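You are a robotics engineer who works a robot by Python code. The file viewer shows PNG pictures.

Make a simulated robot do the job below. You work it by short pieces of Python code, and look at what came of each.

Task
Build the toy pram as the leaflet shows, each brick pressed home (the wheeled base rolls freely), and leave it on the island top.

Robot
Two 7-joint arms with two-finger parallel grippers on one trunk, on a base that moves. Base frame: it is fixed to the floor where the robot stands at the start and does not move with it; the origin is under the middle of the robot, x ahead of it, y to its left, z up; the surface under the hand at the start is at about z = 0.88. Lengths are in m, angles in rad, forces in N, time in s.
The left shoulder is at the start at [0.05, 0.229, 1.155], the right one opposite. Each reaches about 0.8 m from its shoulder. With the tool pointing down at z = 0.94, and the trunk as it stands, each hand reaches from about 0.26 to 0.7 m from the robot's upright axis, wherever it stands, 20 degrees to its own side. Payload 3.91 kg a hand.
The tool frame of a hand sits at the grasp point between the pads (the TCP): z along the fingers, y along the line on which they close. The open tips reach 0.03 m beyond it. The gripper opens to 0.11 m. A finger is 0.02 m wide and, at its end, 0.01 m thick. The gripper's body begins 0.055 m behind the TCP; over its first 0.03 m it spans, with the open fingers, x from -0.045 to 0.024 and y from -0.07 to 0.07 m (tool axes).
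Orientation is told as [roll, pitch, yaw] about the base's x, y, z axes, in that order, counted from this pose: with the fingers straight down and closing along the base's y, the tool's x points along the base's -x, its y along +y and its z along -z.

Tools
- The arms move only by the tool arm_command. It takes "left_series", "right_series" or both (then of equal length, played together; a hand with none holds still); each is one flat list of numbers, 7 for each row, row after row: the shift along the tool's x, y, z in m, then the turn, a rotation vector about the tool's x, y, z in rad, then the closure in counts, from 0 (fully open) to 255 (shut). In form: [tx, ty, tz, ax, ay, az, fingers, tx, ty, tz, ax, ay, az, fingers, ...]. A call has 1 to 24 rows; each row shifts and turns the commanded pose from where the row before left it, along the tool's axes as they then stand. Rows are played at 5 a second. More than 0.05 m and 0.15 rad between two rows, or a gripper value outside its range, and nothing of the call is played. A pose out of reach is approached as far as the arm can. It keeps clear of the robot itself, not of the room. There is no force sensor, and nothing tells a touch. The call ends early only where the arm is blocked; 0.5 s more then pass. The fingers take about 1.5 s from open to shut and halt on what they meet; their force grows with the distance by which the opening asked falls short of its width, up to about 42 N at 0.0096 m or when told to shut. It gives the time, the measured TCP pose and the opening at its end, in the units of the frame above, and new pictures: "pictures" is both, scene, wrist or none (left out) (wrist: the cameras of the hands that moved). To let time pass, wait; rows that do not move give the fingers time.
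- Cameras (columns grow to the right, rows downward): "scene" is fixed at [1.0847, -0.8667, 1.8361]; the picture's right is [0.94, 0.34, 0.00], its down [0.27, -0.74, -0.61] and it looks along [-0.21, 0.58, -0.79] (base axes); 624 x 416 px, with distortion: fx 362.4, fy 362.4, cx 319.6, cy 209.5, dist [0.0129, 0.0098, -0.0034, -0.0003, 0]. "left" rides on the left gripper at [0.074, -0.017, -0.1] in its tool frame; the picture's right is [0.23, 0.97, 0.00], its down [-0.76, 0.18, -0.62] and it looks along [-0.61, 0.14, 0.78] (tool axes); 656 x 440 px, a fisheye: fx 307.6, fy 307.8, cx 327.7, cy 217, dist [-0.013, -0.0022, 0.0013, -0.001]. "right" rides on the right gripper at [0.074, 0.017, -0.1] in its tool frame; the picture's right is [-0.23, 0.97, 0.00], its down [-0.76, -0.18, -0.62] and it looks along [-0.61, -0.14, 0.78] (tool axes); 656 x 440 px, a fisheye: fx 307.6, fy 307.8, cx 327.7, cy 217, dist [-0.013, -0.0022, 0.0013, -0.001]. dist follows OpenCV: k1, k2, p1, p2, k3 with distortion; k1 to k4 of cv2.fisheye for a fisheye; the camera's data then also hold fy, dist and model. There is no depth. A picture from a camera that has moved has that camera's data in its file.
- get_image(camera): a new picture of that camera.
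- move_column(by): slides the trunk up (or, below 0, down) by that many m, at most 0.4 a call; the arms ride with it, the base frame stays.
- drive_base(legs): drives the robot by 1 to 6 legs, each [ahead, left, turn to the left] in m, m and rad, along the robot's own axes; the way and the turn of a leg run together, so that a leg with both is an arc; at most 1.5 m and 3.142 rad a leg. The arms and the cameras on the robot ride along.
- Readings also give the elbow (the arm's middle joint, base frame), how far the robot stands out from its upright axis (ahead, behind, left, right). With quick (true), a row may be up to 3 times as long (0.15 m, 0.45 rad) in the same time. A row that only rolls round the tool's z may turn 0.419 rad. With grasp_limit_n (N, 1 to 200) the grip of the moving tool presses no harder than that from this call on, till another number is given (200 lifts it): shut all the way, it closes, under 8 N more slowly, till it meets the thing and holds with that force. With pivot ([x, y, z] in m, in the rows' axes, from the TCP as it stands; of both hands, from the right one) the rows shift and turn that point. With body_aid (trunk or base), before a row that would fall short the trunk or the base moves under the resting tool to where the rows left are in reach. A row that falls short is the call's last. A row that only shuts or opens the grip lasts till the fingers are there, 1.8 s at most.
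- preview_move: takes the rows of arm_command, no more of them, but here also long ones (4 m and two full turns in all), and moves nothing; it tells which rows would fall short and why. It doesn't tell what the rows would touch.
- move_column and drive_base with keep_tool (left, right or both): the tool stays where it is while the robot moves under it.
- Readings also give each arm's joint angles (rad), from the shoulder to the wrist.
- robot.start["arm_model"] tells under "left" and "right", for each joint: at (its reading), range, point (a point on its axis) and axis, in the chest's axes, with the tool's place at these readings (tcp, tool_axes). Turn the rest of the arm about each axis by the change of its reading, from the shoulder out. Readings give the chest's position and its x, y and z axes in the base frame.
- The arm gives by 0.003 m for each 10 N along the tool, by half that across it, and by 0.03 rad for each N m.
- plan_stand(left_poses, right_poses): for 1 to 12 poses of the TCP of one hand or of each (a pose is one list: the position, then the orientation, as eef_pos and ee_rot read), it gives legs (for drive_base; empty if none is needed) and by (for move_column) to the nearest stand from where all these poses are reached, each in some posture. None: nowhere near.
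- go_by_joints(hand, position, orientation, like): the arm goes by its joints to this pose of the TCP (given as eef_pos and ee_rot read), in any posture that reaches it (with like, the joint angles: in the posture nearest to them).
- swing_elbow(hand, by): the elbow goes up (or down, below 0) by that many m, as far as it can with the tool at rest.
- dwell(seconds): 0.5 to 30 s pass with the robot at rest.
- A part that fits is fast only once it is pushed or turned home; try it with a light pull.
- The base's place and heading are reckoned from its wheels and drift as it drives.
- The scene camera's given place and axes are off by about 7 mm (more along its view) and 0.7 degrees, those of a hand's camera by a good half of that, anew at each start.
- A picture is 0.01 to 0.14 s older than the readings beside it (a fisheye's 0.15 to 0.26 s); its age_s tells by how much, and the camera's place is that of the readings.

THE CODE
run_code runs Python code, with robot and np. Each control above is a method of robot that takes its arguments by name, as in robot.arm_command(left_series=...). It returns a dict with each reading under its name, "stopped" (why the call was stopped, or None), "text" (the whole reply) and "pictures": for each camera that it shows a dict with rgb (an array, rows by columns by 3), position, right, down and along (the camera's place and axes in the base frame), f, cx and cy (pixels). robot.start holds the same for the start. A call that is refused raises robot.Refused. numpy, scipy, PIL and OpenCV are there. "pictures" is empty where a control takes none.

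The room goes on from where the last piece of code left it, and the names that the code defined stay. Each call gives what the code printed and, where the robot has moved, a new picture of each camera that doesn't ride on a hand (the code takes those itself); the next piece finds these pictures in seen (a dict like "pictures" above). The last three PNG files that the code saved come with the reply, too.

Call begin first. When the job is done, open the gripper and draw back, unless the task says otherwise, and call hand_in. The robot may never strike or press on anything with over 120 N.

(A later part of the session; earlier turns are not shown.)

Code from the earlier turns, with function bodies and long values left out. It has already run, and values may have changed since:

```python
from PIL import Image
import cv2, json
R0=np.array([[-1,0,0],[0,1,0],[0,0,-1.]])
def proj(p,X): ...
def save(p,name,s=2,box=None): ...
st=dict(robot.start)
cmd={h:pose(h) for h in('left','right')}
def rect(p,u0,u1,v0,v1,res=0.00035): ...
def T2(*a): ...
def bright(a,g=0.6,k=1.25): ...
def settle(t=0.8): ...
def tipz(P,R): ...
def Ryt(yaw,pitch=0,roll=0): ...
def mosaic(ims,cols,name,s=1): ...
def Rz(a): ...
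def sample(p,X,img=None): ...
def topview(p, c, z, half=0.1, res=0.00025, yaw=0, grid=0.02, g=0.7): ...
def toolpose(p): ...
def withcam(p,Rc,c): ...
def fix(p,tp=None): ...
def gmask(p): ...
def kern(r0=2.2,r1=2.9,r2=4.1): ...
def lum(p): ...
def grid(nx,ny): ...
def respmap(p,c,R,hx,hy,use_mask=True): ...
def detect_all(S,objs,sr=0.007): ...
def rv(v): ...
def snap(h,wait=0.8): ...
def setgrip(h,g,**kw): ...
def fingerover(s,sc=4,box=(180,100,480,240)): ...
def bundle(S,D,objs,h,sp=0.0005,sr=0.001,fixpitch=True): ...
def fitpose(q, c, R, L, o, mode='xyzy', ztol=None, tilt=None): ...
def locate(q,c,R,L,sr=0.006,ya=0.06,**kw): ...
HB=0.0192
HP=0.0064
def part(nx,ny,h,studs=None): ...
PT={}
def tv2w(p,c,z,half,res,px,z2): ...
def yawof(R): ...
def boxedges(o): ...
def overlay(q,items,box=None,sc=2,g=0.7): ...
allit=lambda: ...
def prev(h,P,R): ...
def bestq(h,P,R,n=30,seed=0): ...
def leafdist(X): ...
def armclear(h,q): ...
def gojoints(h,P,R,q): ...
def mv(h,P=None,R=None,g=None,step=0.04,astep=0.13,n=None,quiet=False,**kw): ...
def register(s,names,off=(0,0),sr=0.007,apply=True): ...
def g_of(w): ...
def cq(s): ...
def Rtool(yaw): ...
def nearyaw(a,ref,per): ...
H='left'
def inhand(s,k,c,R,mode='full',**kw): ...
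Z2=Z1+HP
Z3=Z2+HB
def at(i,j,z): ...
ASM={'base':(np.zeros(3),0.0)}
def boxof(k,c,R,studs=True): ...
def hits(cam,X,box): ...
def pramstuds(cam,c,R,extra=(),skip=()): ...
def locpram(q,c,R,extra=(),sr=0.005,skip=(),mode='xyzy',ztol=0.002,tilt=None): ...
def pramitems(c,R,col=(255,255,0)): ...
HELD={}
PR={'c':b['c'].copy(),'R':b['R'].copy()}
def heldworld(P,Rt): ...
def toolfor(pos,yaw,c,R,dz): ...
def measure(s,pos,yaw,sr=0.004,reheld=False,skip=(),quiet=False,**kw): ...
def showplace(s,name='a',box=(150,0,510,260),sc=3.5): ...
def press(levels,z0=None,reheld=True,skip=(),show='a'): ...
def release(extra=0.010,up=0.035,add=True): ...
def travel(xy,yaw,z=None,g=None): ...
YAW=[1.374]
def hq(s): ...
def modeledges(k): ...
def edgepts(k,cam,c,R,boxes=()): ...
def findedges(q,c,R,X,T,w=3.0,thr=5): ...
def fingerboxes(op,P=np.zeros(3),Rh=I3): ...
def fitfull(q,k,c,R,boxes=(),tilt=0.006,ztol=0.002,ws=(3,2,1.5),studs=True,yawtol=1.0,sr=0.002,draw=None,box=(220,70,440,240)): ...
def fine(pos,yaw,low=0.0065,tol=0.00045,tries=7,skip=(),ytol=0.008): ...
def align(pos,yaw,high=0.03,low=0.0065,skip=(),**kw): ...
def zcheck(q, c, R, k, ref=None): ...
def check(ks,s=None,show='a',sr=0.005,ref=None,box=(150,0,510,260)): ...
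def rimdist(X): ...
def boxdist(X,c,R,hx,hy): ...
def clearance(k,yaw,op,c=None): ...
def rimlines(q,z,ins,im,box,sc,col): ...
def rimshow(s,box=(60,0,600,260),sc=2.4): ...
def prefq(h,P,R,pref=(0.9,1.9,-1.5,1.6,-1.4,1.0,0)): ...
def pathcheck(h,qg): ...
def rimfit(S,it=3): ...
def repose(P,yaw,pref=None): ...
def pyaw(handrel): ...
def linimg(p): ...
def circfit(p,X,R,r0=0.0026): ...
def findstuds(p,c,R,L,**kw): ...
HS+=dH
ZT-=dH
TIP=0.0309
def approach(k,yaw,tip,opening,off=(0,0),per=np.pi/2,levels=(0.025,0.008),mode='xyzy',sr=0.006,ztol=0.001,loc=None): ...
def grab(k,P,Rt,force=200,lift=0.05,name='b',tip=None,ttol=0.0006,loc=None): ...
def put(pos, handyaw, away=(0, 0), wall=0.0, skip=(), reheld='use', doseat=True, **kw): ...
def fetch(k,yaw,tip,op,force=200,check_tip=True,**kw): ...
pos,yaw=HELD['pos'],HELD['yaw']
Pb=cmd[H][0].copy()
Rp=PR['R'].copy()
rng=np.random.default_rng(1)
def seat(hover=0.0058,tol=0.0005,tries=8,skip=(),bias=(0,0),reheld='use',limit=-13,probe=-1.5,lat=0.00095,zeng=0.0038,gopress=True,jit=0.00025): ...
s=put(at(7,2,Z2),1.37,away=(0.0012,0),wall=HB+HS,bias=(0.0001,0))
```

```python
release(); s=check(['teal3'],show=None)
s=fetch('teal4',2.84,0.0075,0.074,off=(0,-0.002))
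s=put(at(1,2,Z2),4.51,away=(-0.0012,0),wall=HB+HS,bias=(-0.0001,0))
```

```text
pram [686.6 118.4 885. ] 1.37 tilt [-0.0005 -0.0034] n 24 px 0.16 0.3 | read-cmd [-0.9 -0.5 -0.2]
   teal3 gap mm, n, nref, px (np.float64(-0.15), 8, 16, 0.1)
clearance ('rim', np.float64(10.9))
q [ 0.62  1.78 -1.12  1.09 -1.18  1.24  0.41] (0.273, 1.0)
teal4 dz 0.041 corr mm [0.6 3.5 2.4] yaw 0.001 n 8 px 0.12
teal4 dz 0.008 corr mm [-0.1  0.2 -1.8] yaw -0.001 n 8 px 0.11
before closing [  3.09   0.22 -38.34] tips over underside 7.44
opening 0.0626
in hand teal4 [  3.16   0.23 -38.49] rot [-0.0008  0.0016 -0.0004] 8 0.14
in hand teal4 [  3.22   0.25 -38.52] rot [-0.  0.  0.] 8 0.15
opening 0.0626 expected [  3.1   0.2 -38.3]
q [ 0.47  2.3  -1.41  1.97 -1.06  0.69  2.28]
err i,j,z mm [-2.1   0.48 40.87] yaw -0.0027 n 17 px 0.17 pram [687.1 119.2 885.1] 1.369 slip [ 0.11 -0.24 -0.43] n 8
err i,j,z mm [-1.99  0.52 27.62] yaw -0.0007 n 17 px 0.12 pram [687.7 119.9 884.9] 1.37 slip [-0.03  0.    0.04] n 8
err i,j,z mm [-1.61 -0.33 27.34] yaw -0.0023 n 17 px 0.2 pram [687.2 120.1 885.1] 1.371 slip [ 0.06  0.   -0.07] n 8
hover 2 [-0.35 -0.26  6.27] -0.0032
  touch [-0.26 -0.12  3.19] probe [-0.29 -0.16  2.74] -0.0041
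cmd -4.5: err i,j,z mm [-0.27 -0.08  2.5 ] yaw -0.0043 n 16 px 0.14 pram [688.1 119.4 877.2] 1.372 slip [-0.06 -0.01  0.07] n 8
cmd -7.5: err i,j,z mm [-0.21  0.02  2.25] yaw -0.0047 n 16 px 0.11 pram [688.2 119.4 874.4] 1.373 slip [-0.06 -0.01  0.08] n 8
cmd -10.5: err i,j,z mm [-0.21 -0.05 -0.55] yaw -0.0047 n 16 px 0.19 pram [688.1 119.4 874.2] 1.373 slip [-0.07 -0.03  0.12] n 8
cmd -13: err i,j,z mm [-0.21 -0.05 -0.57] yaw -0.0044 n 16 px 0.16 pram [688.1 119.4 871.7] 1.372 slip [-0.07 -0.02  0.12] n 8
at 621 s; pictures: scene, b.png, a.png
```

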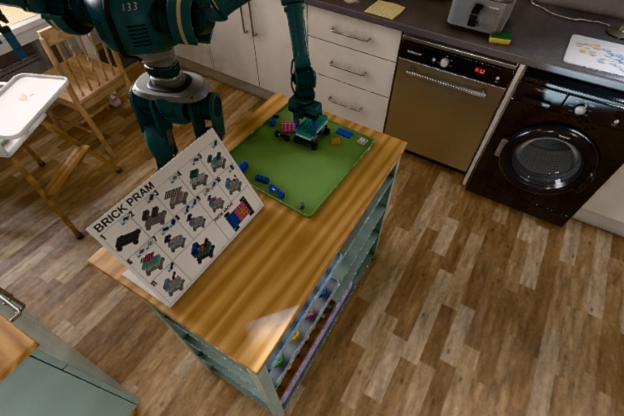

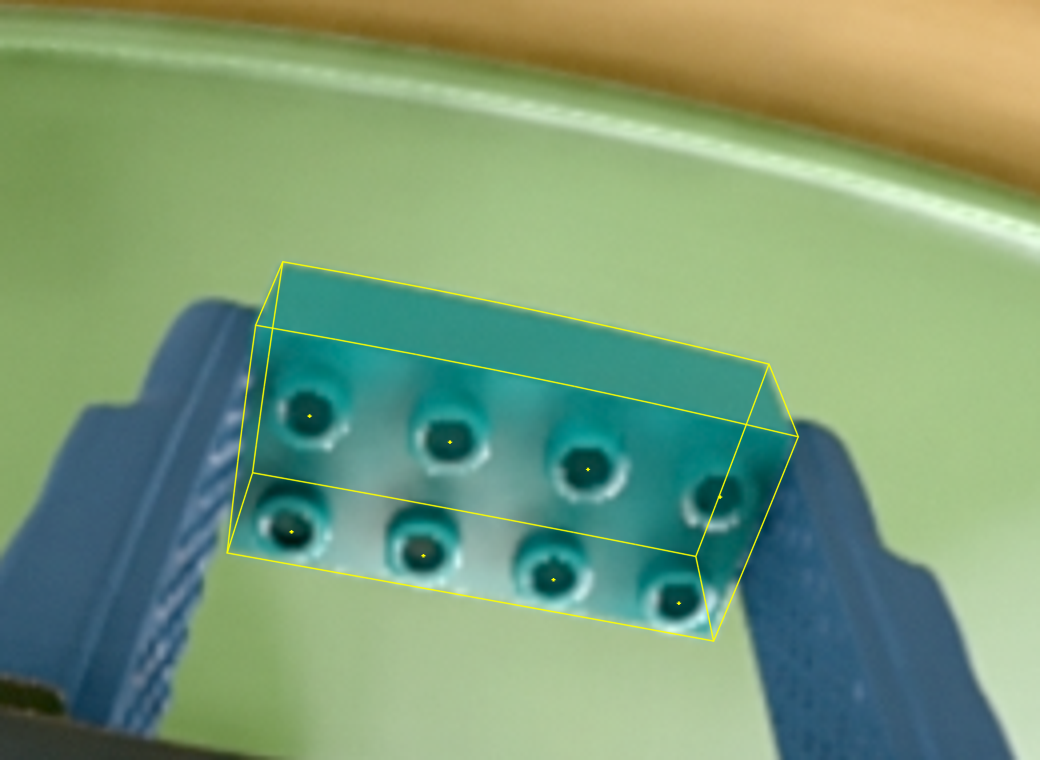

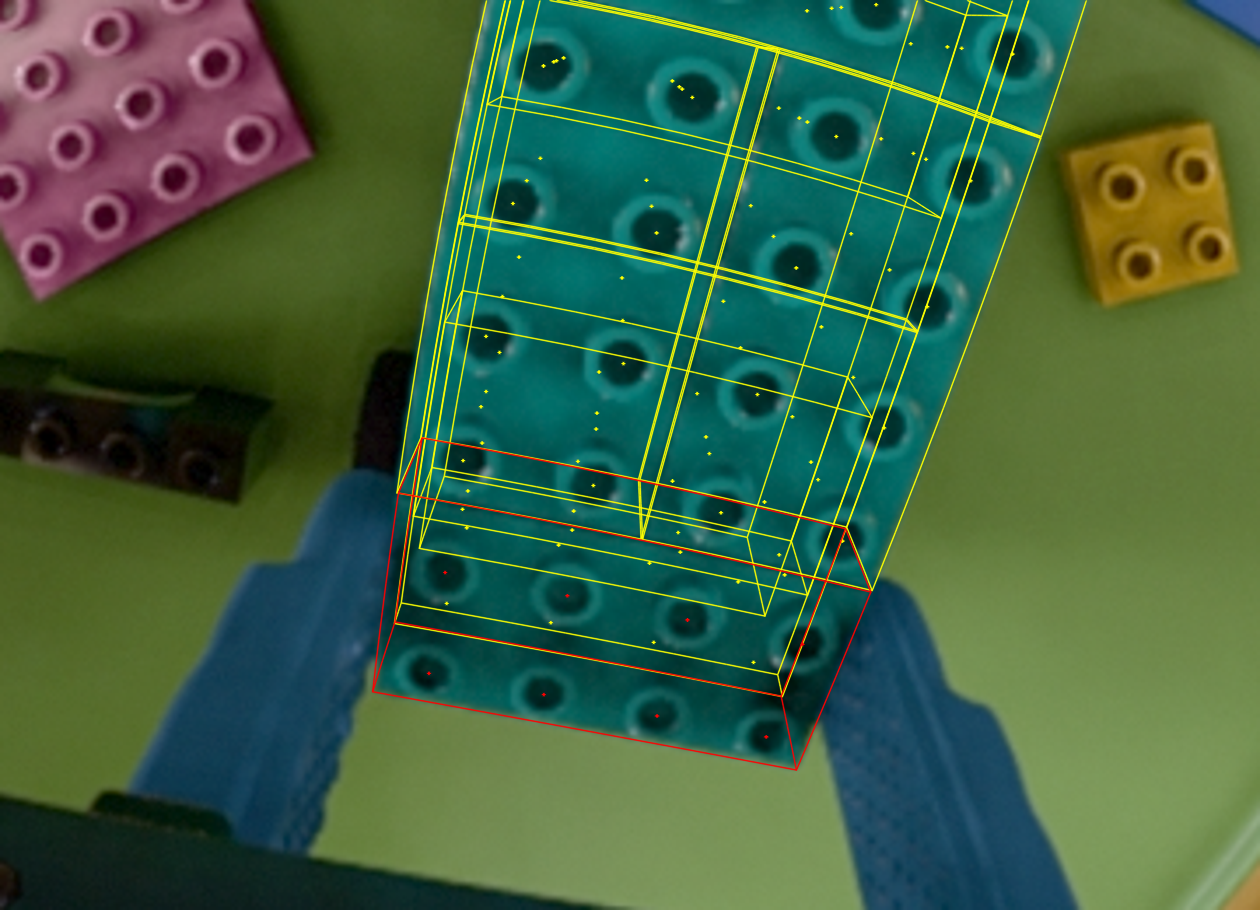

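```python
release(); s=check(['teal4'],show=None)
def gripram(handyaw,ztip,i=4,op=0.084,force=30):
    hy=nearyaw(yawof(PR['R']),handyaw,np.pi); top=max(p[2]+PT[k]['h'] for k,(p,y) in ASM.items())+HS
    PR['c'][2]=ZT
    def tg(dz): return PR['c']+PR['R']@at(i,2,ztip+TIP+dz),Rtool(nearyaw(yawof(PR['R']),hy,np.pi))
    travel(tg(0)[0],hy,g=g_of(op))
    mv(H,*tg(top-ztip+0.015),quiet=True,step=0.015); check([],show=None)
    mv(H,*tg(0.008),quiet=True,step=0.007); check([],show=None)
    mv(H,*tg(0),quiet=True,step=0.004); setgrip(H,255,grasp_limit_n=force); print('opening',st[H+'_opening'])
    s=snap(H,0.5); check([],s,show=None); P,Rt=cmd[H]; Rh=Rt@R0.T
    PR['inhand']=(Rh.T@(PR['c']-P),Rh.T@PR['R']); return s
s0=gripram(4.51,Z2+0.004)
mv(H,cmd[H][0]+[0,0,0.006],step=0.002); s1=snap(H)
mosaic([bright(s0['rgb'])[0:260,130:560],bright(s1['rgb'])[0:260,130:560]],1,'a',2.6)
```

```text
pram [688.4 119.4 885.3] 1.372 tilt [0.0036 0.0007] n 25 px 0.13 0.35 | read-cmd [-1.  -0.5 -0.8]
   teal4 gap mm, n, nref, px (np.float64(-0.13), 8, 17, 0.08)
pram [687.5 118.6 886.9] 1.37 tilt [-0.0033 -0.0002] n 32 px 0.17 0.34 | read-cmd [-0.2 -0.4 -3.1]
pram [688.3 118.  886.5] 1.37 tilt [-0.0027  0.0006] n 28 px 0.16 0.47 | read-cmd [-1.1  0.5 -2.1]
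opening 0.0625
pram [688.3 117.8 885.5] 1.371 tilt [-0.0027 -0.0001] n 18 px 0.24 0.73 | read-cmd [-0.4 -0.1 -0.7]
left at [0.6887 0.1184 0.9841] err mm [ 0.4  0.4 -0.9] rot err [ 0.002  0.001 -0.   ] open 0.0624
at 639 s; pictures: scene, a.png
```

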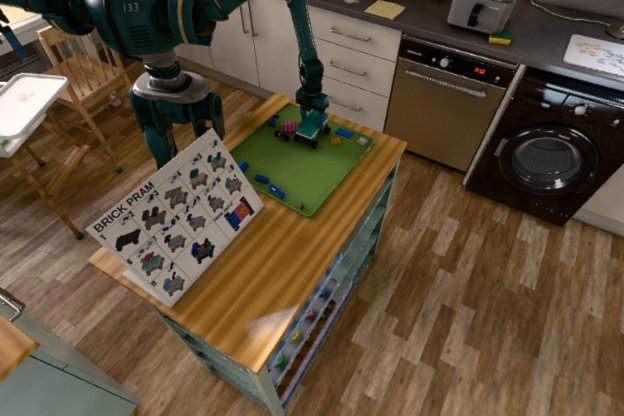

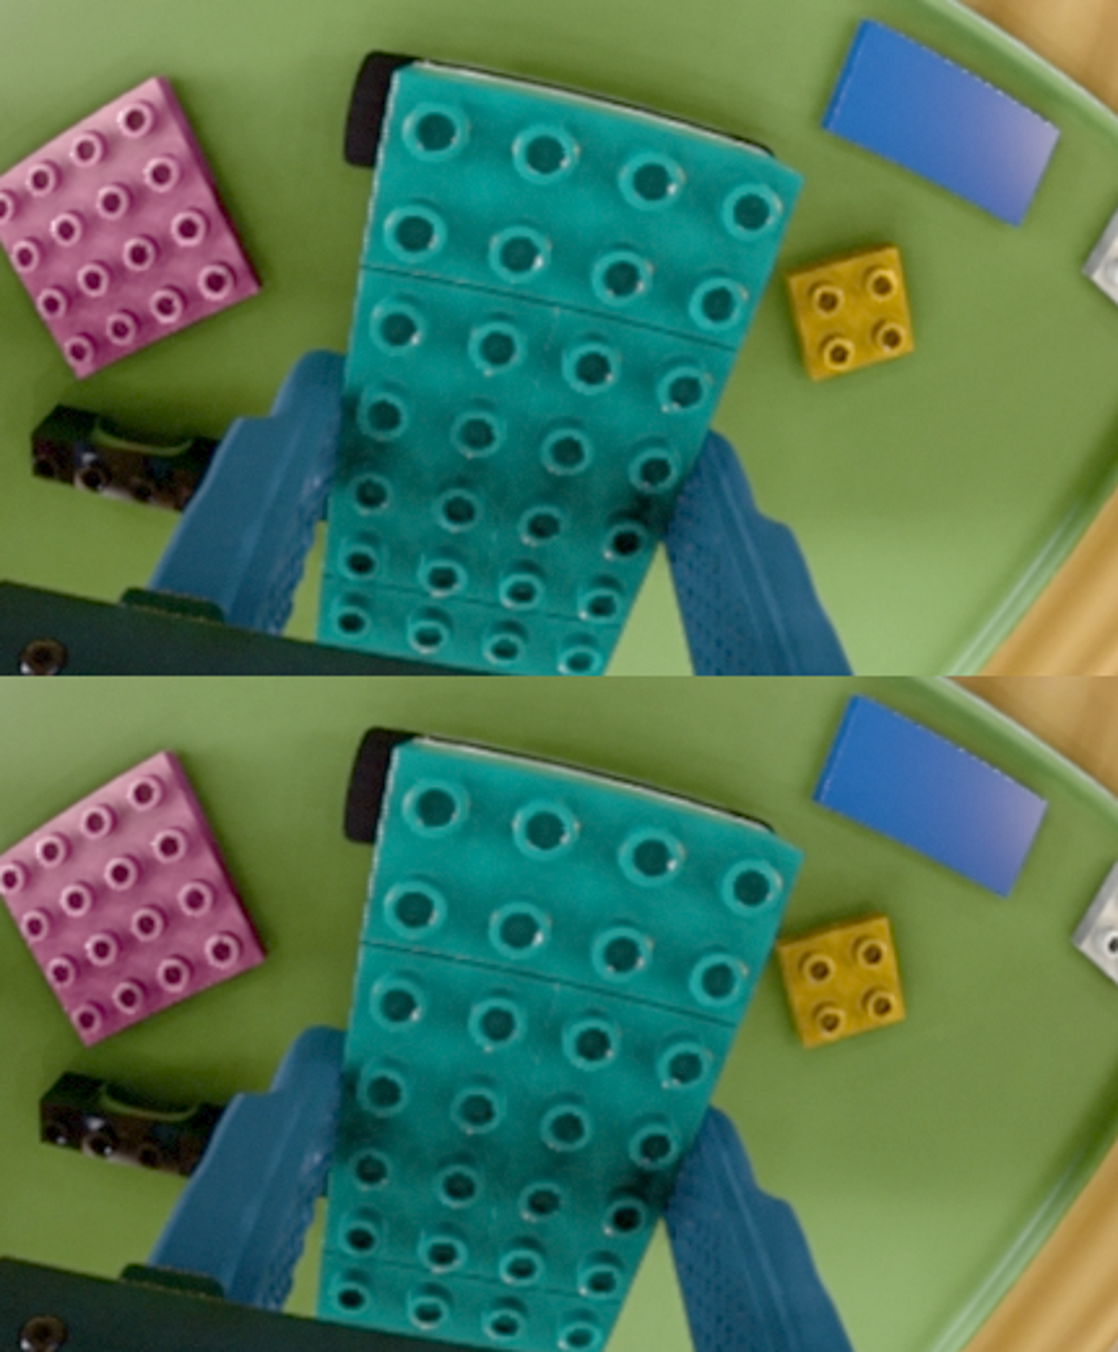

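```python
def setpram(xy,yaw,lift=0.012,zfloor=None,op=0.080):
    ch,Rh_=PR['inhand']; zf=ZT if zfloor is None else zfloor
    Rh=Rz(yaw-yawof(Rh_)); P=np.r_[xy,zf]-Rh@ch; hy=nearyaw(yawof(Rh),YAW[0],2*np.pi)
    P0=cmd[H][0]; mv(H,np.r_[P0[:2],max(P0[2],P[2]+lift)],quiet=True,step=0.005)
    mv(H,np.r_[P[:2],cmd[H][0][2]],Rh@R0,quiet=True,step=0.015,astep=0.08); YAW[0]=hy
    mv(H,P+[0,0,0.005],quiet=True,step=0.006); mv(H,P+[0,0,-0.001],step=0.0015)
    setgrip(H,g_of(op)); PR.update(c=np.r_[xy,zf],R=Rz(yaw))
    top=max(p[2]+PT[k]['h'] for k,(p,y) in ASM.items())+HS
    mv(H,np.r_[P[:2],zf+top+TIP+0.015],quiet=True,step=0.008)
setpram((0.705,-0.018),1.37); s=check([],show=None)
save(overlay(cq(s),pramitems(PR['c'],PR['R'])+[(o,o['c'],o['R'],(255,255,0)) for k,o in PT.items() if k not in ASM],(0,0,656,300)),'a',1)
```

```text
left at [ 0.7057 -0.0212  0.978 ] err mm [ 0.6 -3.3  1.3] rot err [ 0.001  0.002 -0.001] open 0.0623
pram [705.6 -17.7 885. ] 1.367 tilt [-0.003  -0.0011] n 32 px 0.14 0.49 | read-cmd [-1.2 -2.7 -0.5]
at 649 s; pictures: scene, a.png
```

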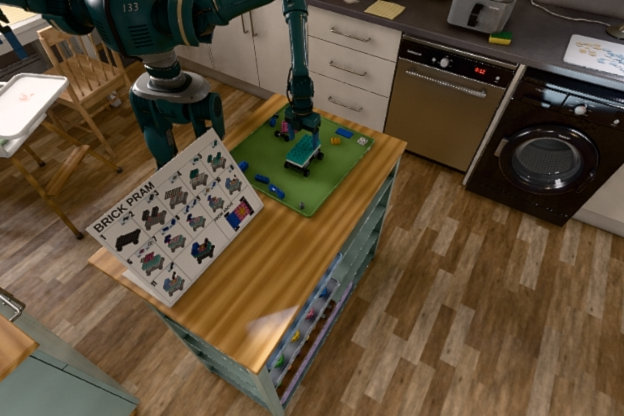

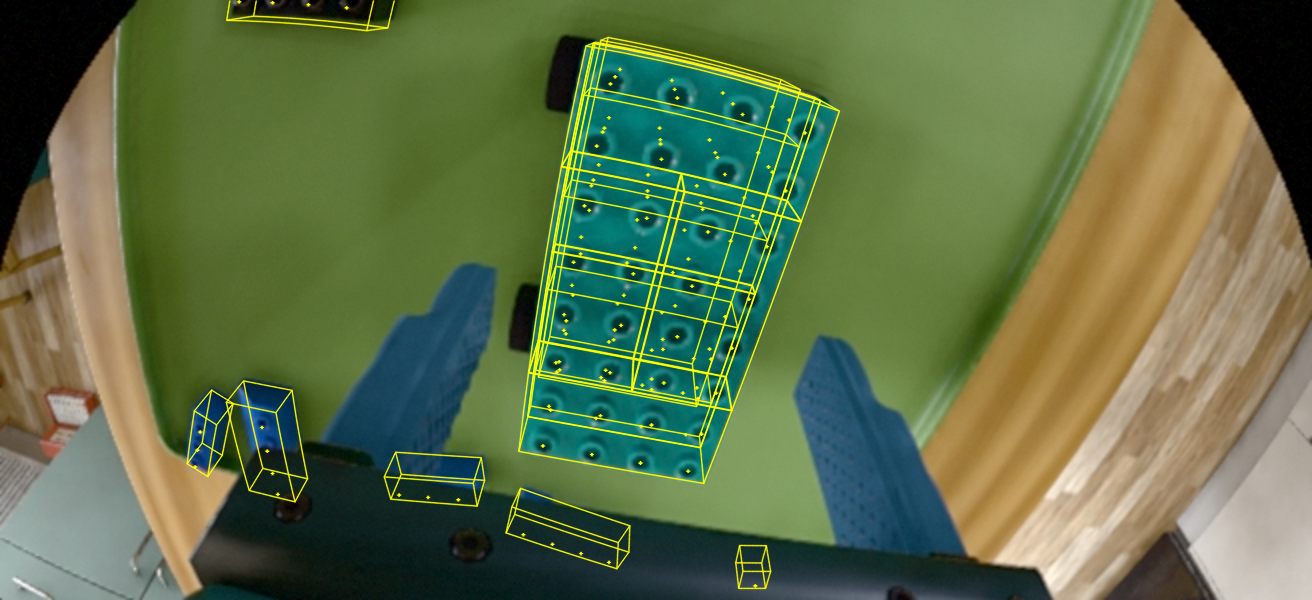

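```python
def overlay(q,items,box=None,sc=2,g=0.7):
    box=box or (0,0,656,440)
    im=np.array(Image.fromarray(bright(q['rgb'],g,1.1)).crop(box).resize((int((box[2]-box[0])*sc),int((box[3]-box[1])*sc)),Image.BICUBIC))
    B=[(c,R,np.array([-o['nx']*.008+.0004,-o['ny']*.008+.0004,.0003]),np.array([o['nx']*.008-.0004,o['ny']*.008-.0004,o['h']-.0003])) for o,c,R,col in items]
    def vis(X):
        ok=(X-q['position'])@q['along']>0.01
        for bx in B: ok&=~hits(q['position'],X,bx)
        return X[ok]
    def px(X): return (((proj(q,X)+.5-box[:2])*sc-.5)*16).round().astype(np.int32)
    for o,c,R,col in items:
        E=boxedges(o); X=np.vstack([e[0]+np.linspace(0,1,max(2,int(np.linalg.norm(e[1]-e[0])/.002)))[:,None]*(e[1]-e[0]) for e in E if o is not PT['base'] or min(e[0][2],e[1][2])>0])@R.T+c
        X=vis(X)
        if len(X):
            for u in px(X): cv2.circle(im,(int(u[0]),int(u[1])),8,col,-1,cv2.LINE_AA,4)
        X=vis(o['L']@R.T+c)
        if len(X):
            for u in px(X): cv2.circle(im,(int(u[0]),int(u[1])),20,col,-1,cv2.LINE_AA,4)
    return im
s=fetch('pink',1.93,0.001,0.073); print(st['left_joint angles'])
s=put(at(5,2,Z3),1.37,limit=-13)
```

```text
clearance ('b12', np.float64(12.0))
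q [ 0.75  2.56 -1.72  2.33 -1.42  0.67 -0.15] (0.272, 1.001)
pink dz 0.035 corr mm [0.3 2.5 0.1] yaw -0.001 n 16 px 0.14
pink dz 0.008 corr mm [ 0.3 -1.7  0.9] yaw -0.0 n 16 px 0.12
before closing [ -0.51  -0.12 -31.16] tips over underside 0.26
before closing [  0.41   0.82 -32.01] tips over underside 1.11
opening 0.0626
in hand pink [  0.5    0.16 -32.17] rot [-0.0046 -0.0008 -0.0019] 16 0.12
in hand pink [  0.5    0.2  -32.17] rot [-0.     -0.     -0.0008] 16 0.13
opening 0.0626 expected [  0.4   0.2 -32. ]
[0.731, 2.33, -1.897, 2.248, -1.693, 0.482, 0.093]
q [ 0.72  2.05 -1.29  1.78 -1.28  1.02 -0.65]
err i,j,z mm [ 1.97 -1.38 28.9 ] yaw -0.0012 n 11 px 0.14 pram [703.9 -19.5 886.2] 1.367 slip [-0.06 -0.06  0.06] n 16
err i,j,z mm [-1.94 -0.47 13.41] yaw 0.0003 n 12 px 0.14 pram [703.9 -17.5 884.8] 1.367 slip [-0.02  0.    0.03] n 16
hover 1 [-0.22  0.16  5.93] -0.0013
  touch [-0.03 -0.24  4.27] probe [-0.02 -0.21  3.59] -0.0011
cmd -4.5: err i,j,z mm [-0.02 -0.19  3.51] yaw -0.0009 n 12 px 0.13 pram [703.2 -18.4 876.5] 1.369 slip [-0.01 -0.01  0.02] n 16
cmd -7.5: err i,j,z mm [ 0.   -0.19  3.38] yaw -0.0013 n 12 px 0.16 pram [703.2 -18.4 873.6] 1.369 slip [ 0.02  0.   -0.03] n 16
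cmd -10.5: err i,j,z mm [ 0.02 -0.18  3.2 ] yaw -0.0015 n 12 px 0.17 pram [703.3 -18.4 870.8] 1.369 slip [ 0.01  0.   -0.02] n 16
cmd -13: err i,j,z mm [ 0.01 -0.2   3.15] yaw -0.0017 n 12 px 0.12 pram [703.2 -18.4 868.3] 1.37 slip [ 0.01  0.01 -0.01] n 16
at 683 s; pictures: scene, b.png, a.png
```

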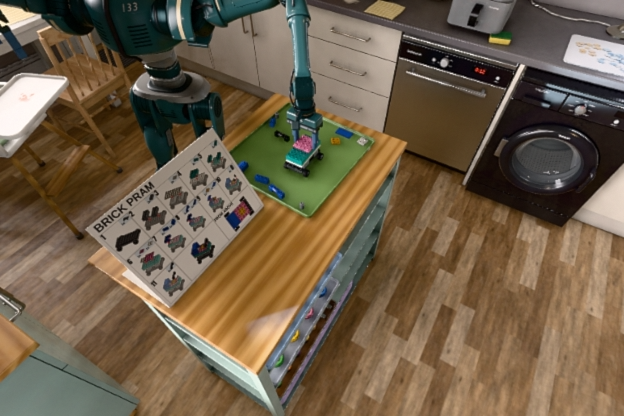

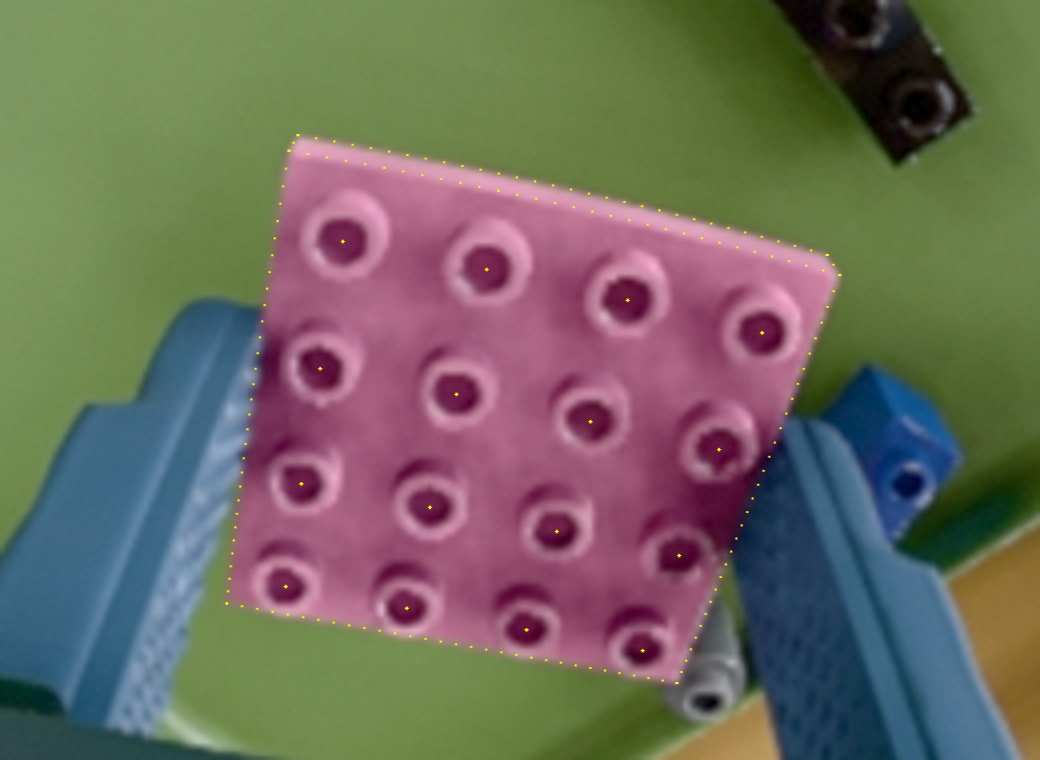

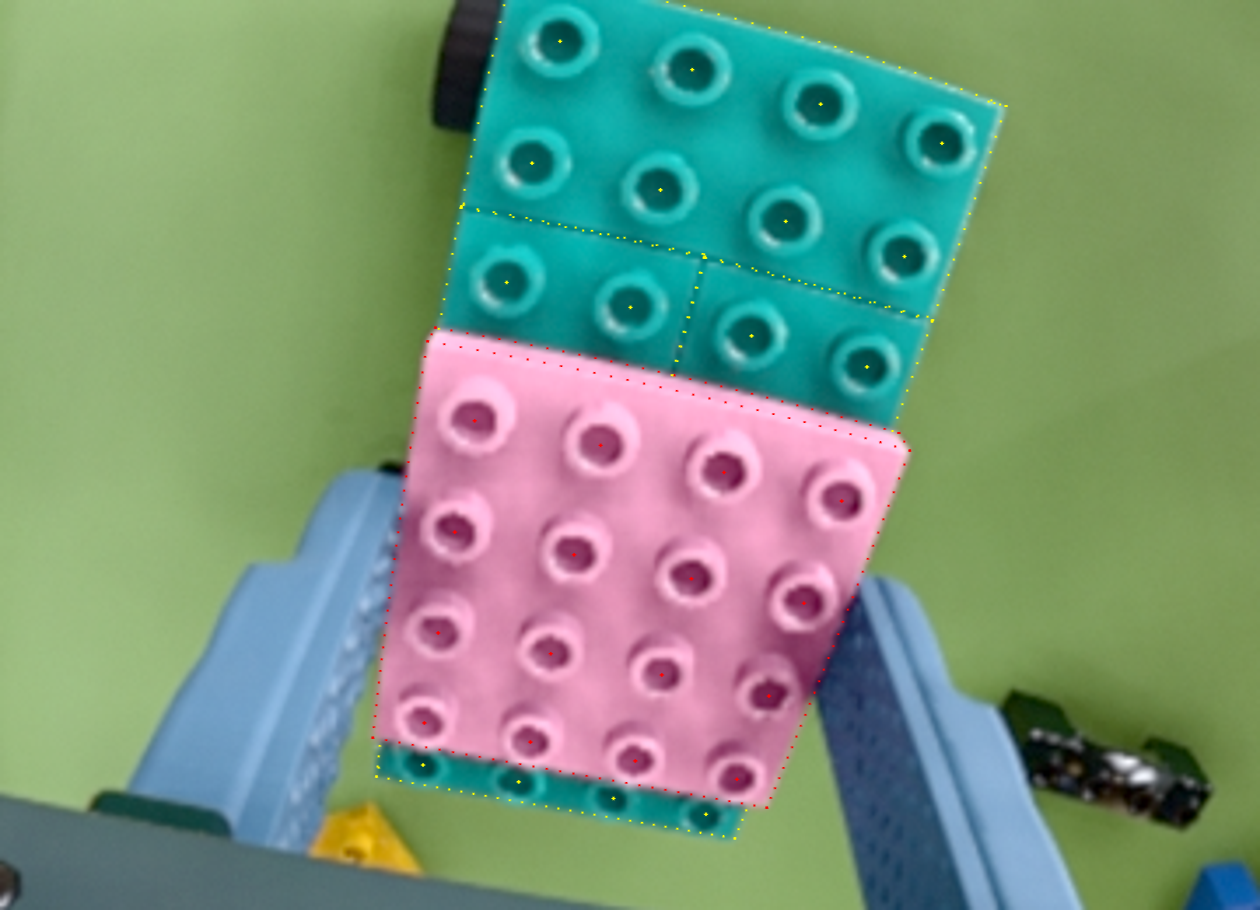

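```python
for z in(-15,-17,-19,-20):
    s=press([z],show=None)
    if s['slip'][2]>0.001: break
showplace(s)
```

```text
cmd -15: err i,j,z mm [-0.01 -0.21  2.97] yaw -0.0014 n 12 px 0.14 pram [703.2 -18.4 866.5] 1.369 slip [-0.04 -0.    0.19] n 16
cmd -17: err i,j,z mm [-0.02 -0.2   0.05] yaw -0.001 n 12 px 0.12 pram [703.2 -18.4 867.4] 1.369 slip [-0.11 -0.02  0.59] n 16
cmd -19: err i,j,z mm [-0.03 -0.18 -0.2 ] yaw -0.0002 n 12 px 0.17 pram [703.3 -18.4 865.7] 1.368 slip [-0.07 -0.04  0.86] n 16
cmd -20: err i,j,z mm [-0.03 -0.18 -0.28] yaw -0.0003 n 12 px 0.13 pram [703.3 -18.4 864.8] 1.368 slip [-0.1  -0.06  0.99] n 16
at 687 s; pictures: scene, a.png
```

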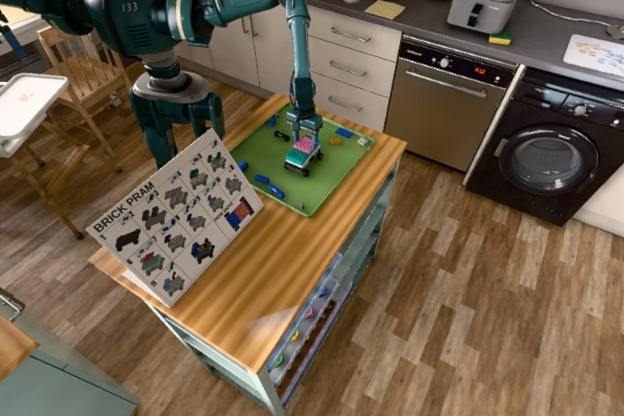

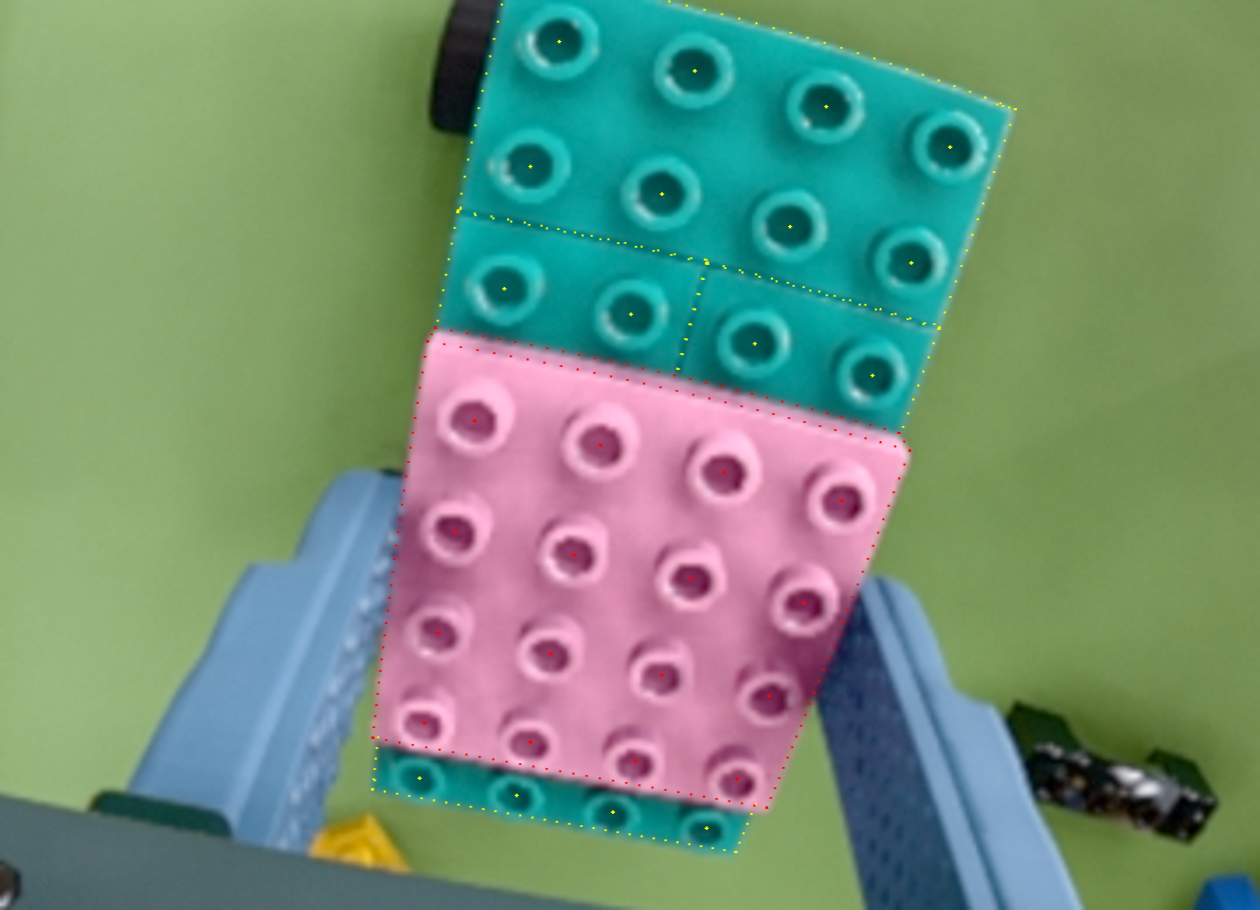

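```python
release(); s=check(['pink'],show=None)
def tippress(p,depth,ks=(),op=0.0,handyaw=None,steps=None,skip=()):
    # press with the fingertips at pram point p (z = height touched), 'depth' m of arm give
    hy=nearyaw(yawof(PR['R']),YAW[0] if handyaw is None else handyaw,np.pi/2)
    tg=lambda dz:(PR['c']+PR['R']@p+[0,0,TIP+dz],Rtool(nearyaw(yawof(PR['R']),hy,np.pi/2)))
    if handyaw is not None: travel(tg(0)[0],hy)
    setgrip(H,g_of(op) if op else 253)
    mv(H,*tg(0.012),quiet=True,step=0.01); check([],show=None)
    mv(H,*tg(0.003),quiet=True,step=0.003); s=check(ks,show=None); P0,_=tg(0)
    P0[:2]=cmd[H][0][:2]+(P0[:2]-cmd[H][0][:2])*0.6
    for d in (steps or [depth/2,depth]):
        mv(H,P0-[0,0,d],quiet=True,step=0.002); s=snap(H,0.5); q=cq(s); c0=PR['c'].copy(); c0[2]=P0[2]-p[2]-TIP-d
        res=locpram(q,c0,PR['R'],sr=0.003,mode='full',ztol=0.004,tilt=0.01,skip=skip)
        if res: print('give',d,'tips rel. point mm',np.round((res[1].T@(cmd[H][0]-[0,0,TIP]-res[0])-p)*1000,2),'tilt',np.round(res[1][2,:2],4),len(res[2]))
    mv(H,P0+[0,0,0.001],quiet=True,step=0.004); mv(H,P0+[0,0,0.03],quiet=True,step=0.01)
    return s
s=tippress(at(5,2,Z3+HP+HS),0.021,['pink'],steps=[0.003,0.012,0.021]); save(s,'b')
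s=check(['pink'])
```

```text
pram [704.7 -18.4 884.4] 1.373 tilt [ 0.0022 -0.004 ] n 28 px 0.14 0.35 | read-cmd [-1.  -2.4 -0.3]
   pink gap mm, n, nref, px (np.float64(0.18), 16, 12, 0.15)
pram [705.2 -19.1 883.6] 1.37 tilt [ 0.0035 -0.0027] n 18 px 0.17 0.4 | read-cmd [-2.2 -2.6  0.6]
pram [704.1 -19.4 885.3] 1.375 tilt [ 0.0015 -0.0044] n 19 px 0.17 0.41 | read-cmd [-0.3 -1.2 -1.1]
   pink gap mm, n, nref, px (np.float64(0.03), 6, 11, 0.16)
give 0.003 tips rel. point mm [-0.1  -1.59  0.02] tilt [0.0035 0.0021] 18
give 0.012 tips rel. point mm [-0.11 -1.61  0.07] tilt [0.0038 0.003 ] 18
give 0.021 tips rel. point mm [-0.1  -1.59 -0.03] tilt [0.0064 0.0052] 18
pram [703.6 -20.2 884.3] 1.375 tilt [ 0.0029 -0.0021] n 22 px 0.11 0.36 | read-cmd [ 0.3 -0.6 -0.5]
   pink gap mm, n, nref, px (np.float64(0.36), 10, 12, 0.13)
at 704 s; pictures: scene, b.png, a.png
```

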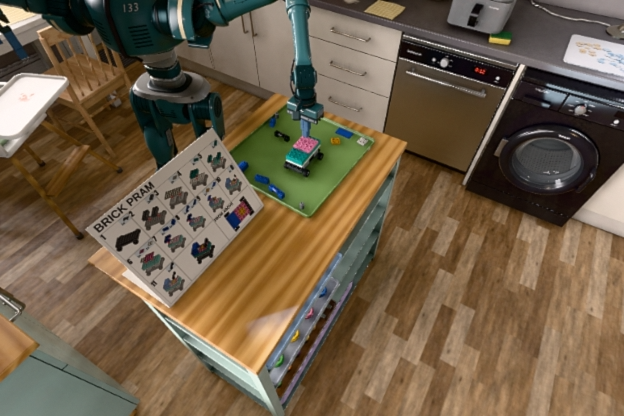

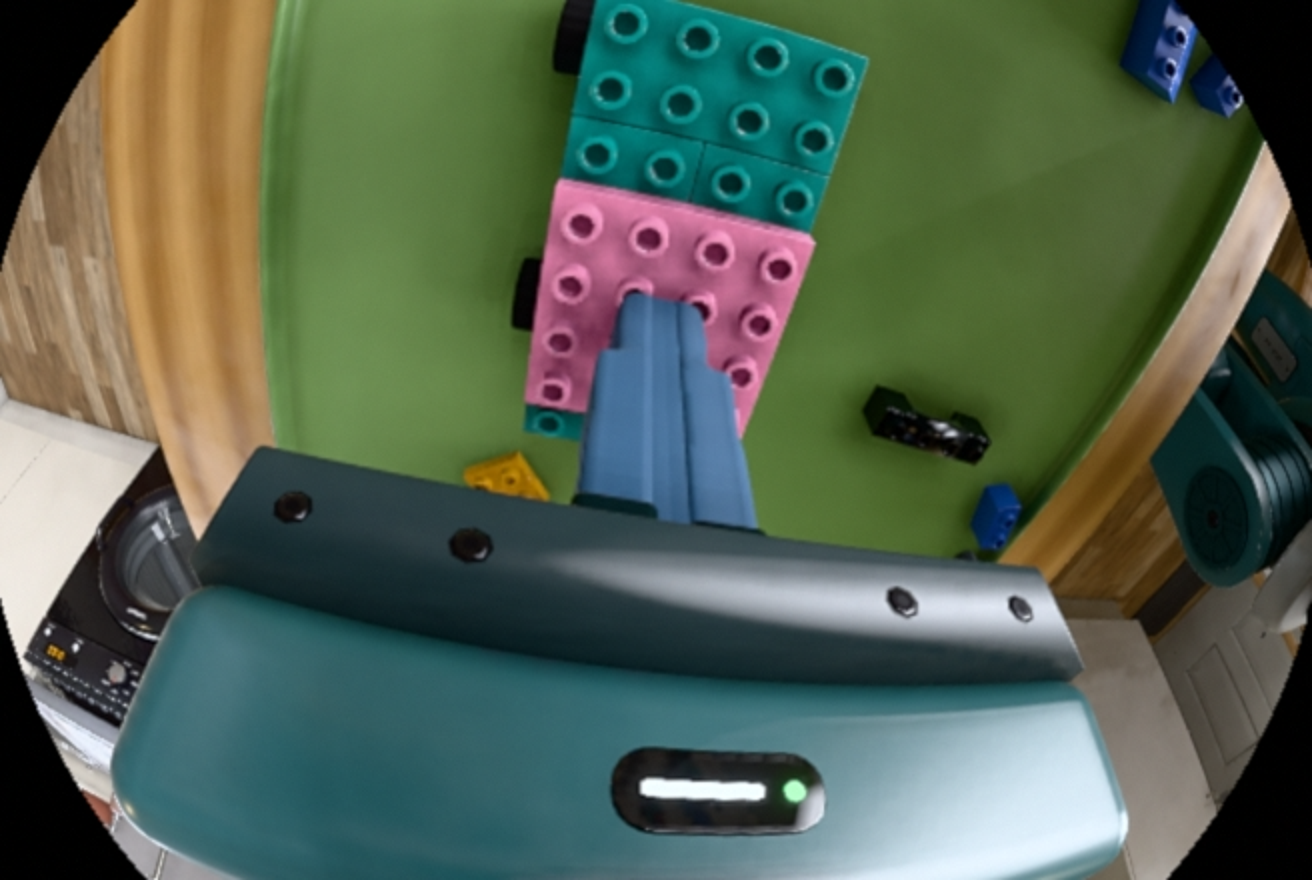

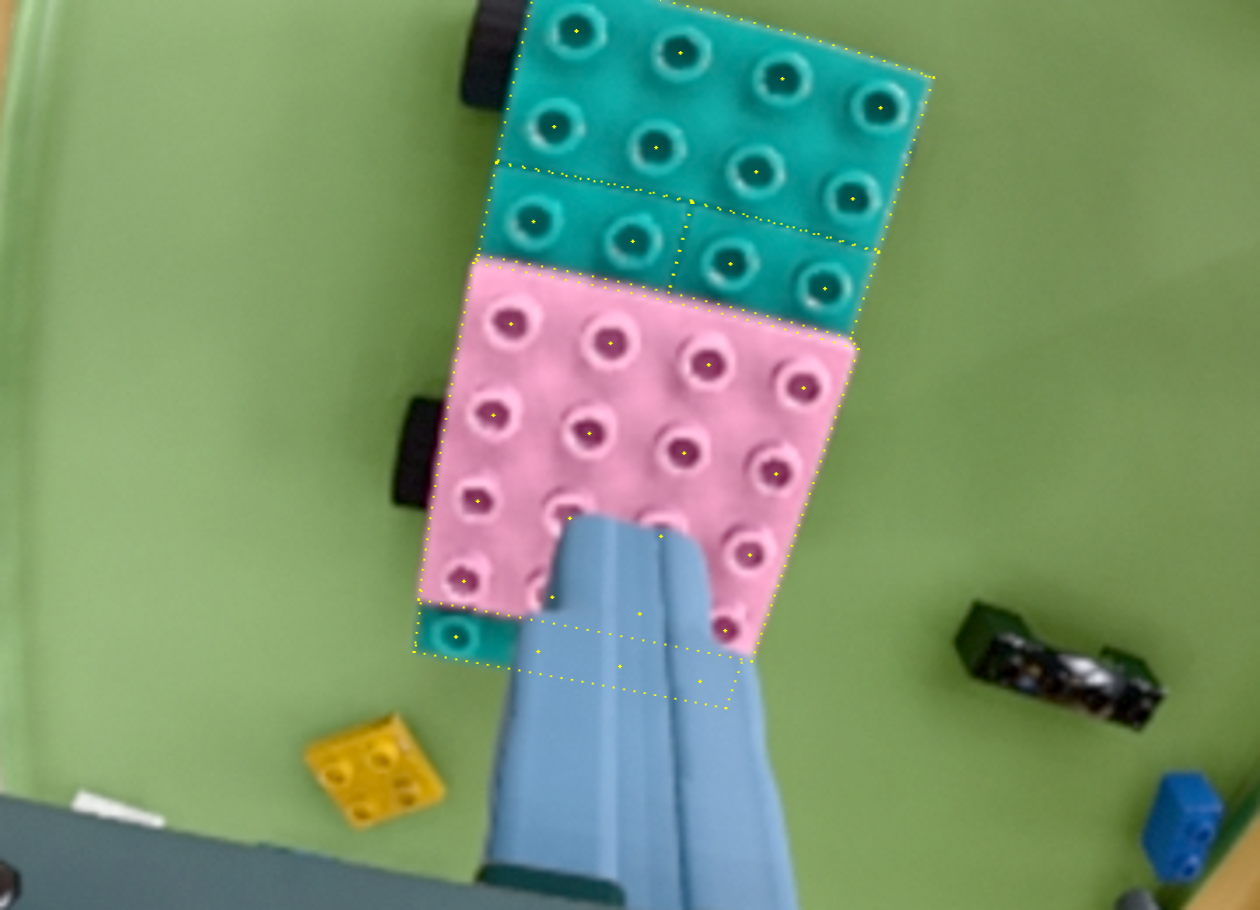

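```python
def measure(s,pos,yaw,sr=0.004,reheld=False,skip=(),quiet=False,**kw):
    k=HELD['k']
    if reheld and len(PT[k]['L']):
        res=locate(hq(s),HELD['c'],HELD['R'],PT[k]['L'],mode='xyzy' if len(PT[k]['L'])>=8 else 'xyy',sr=0.002,ya=0.015,ztol=0.0015 if len(PT[k]['L'])>=8 else None)
        if res and len(res[2])>=max(1,len(PT[k]['L'])*0.7):
            s['slip']=(res[0]-HELD['c']); s['nh']=len(res[2])
            if reheld=='use': HELD.update(c=res[0],R=res[1] if len(PT[k]['L'])>=8 else HELD['R'])
    cw,Rw=heldworld(*s['cmd']); q=cq(s)
    res=locpram(q,PR['c'],PR['R'],[boxof(k,cw,Rw)],sr=sr,skip=skip,**kw)
    if res is None: save(s,'a'); raise RuntimeError('pram not seen')
    PR.update(c=res[0],R=Rz(yawof(res[1])))
    e=res[1].T@(cw-res[0])-pos; ey=(yawof(res[1].T@Rw)-yaw+np.pi)%(2*np.pi)-np.pi
    if not quiet: print('err i,j,z mm',np.round(e*1000,2),'yaw',round(ey,4),'n',len(res[2]),'px',np.median(res[3]).round(2),'pram',np.round(res[0]*1000,1),round(yawof(res[1]),3),('slip %s n %d'%(np.round(s['slip']*1000,2),s['nh']) if 'slip' in s else ''))
    return e,ey
def locE(k,ztol=0.001,sr=0.005,draw=None,ws=(3,2,1.5),**kw):
    def f(q,c,R):
        o=PT[k]; c0=np.array(c,float)
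        if len(o['L']):
            res=locate(q,c0,R,o['L'],sr=sr,mode='xyy')
            if res: c0,R=res[:2]
        P,Rt=(np.zeros(3),R0) if abs(q['position'][2])<0.3 else q['cmd']
        cc,RR,inf=fitfull(q,k,c0,R,fingerboxes(q['open'],P,Rt@R0.T),tilt=1e-5,ztol=ztol,draw=draw,ws=ws,**kw); print('    fit',inf)
        return cc,Rz(yawof(RR)),np.zeros((inf['ns'],4)),np.array([inf['e']])
    return f
k='w22';o=PT[k]; travel(o['c']-[0.02,0.01,0],1.24,g=g_of(0.040)); print(st['left_joint angles'])
P,Rt=approach(k,1.24,0.003,0.040,levels=(0.025,0.011),loc=locE(k,draw='b')); print(st['left_joint angles'])
print(clearance(k,yawof(Rt@R0.T),0.037,o['c_cmd']))
save(rimshow(snap(H,0),(150,40,500,260),3.5),'c',1)
```

```text
[0.948, 1.988, -1.637, 1.052, -0.998, 1.164, -1.546]
    fit {'ne': 72, 'ns': 4, 'e': 0.1, 's': 0.2}
w22 dz 0.033 corr mm [-0.8  4.1  0.4] yaw -0.048 n 4 px 0.1
    fit {'ne': 92, 'ns': 4, 'e': 0.14, 's': 0.34}
w22 dz 0.011 corr mm [ 1.8 -2.   0.6] yaw 0.005 n 4 px 0.14
[1.115, 1.655, -2.337, 0.679, -0.428, 0.972, -1.913]
('rim', np.float64(0.4))
at 712 s; pictures: scene, b.png, a.png, c.png
```

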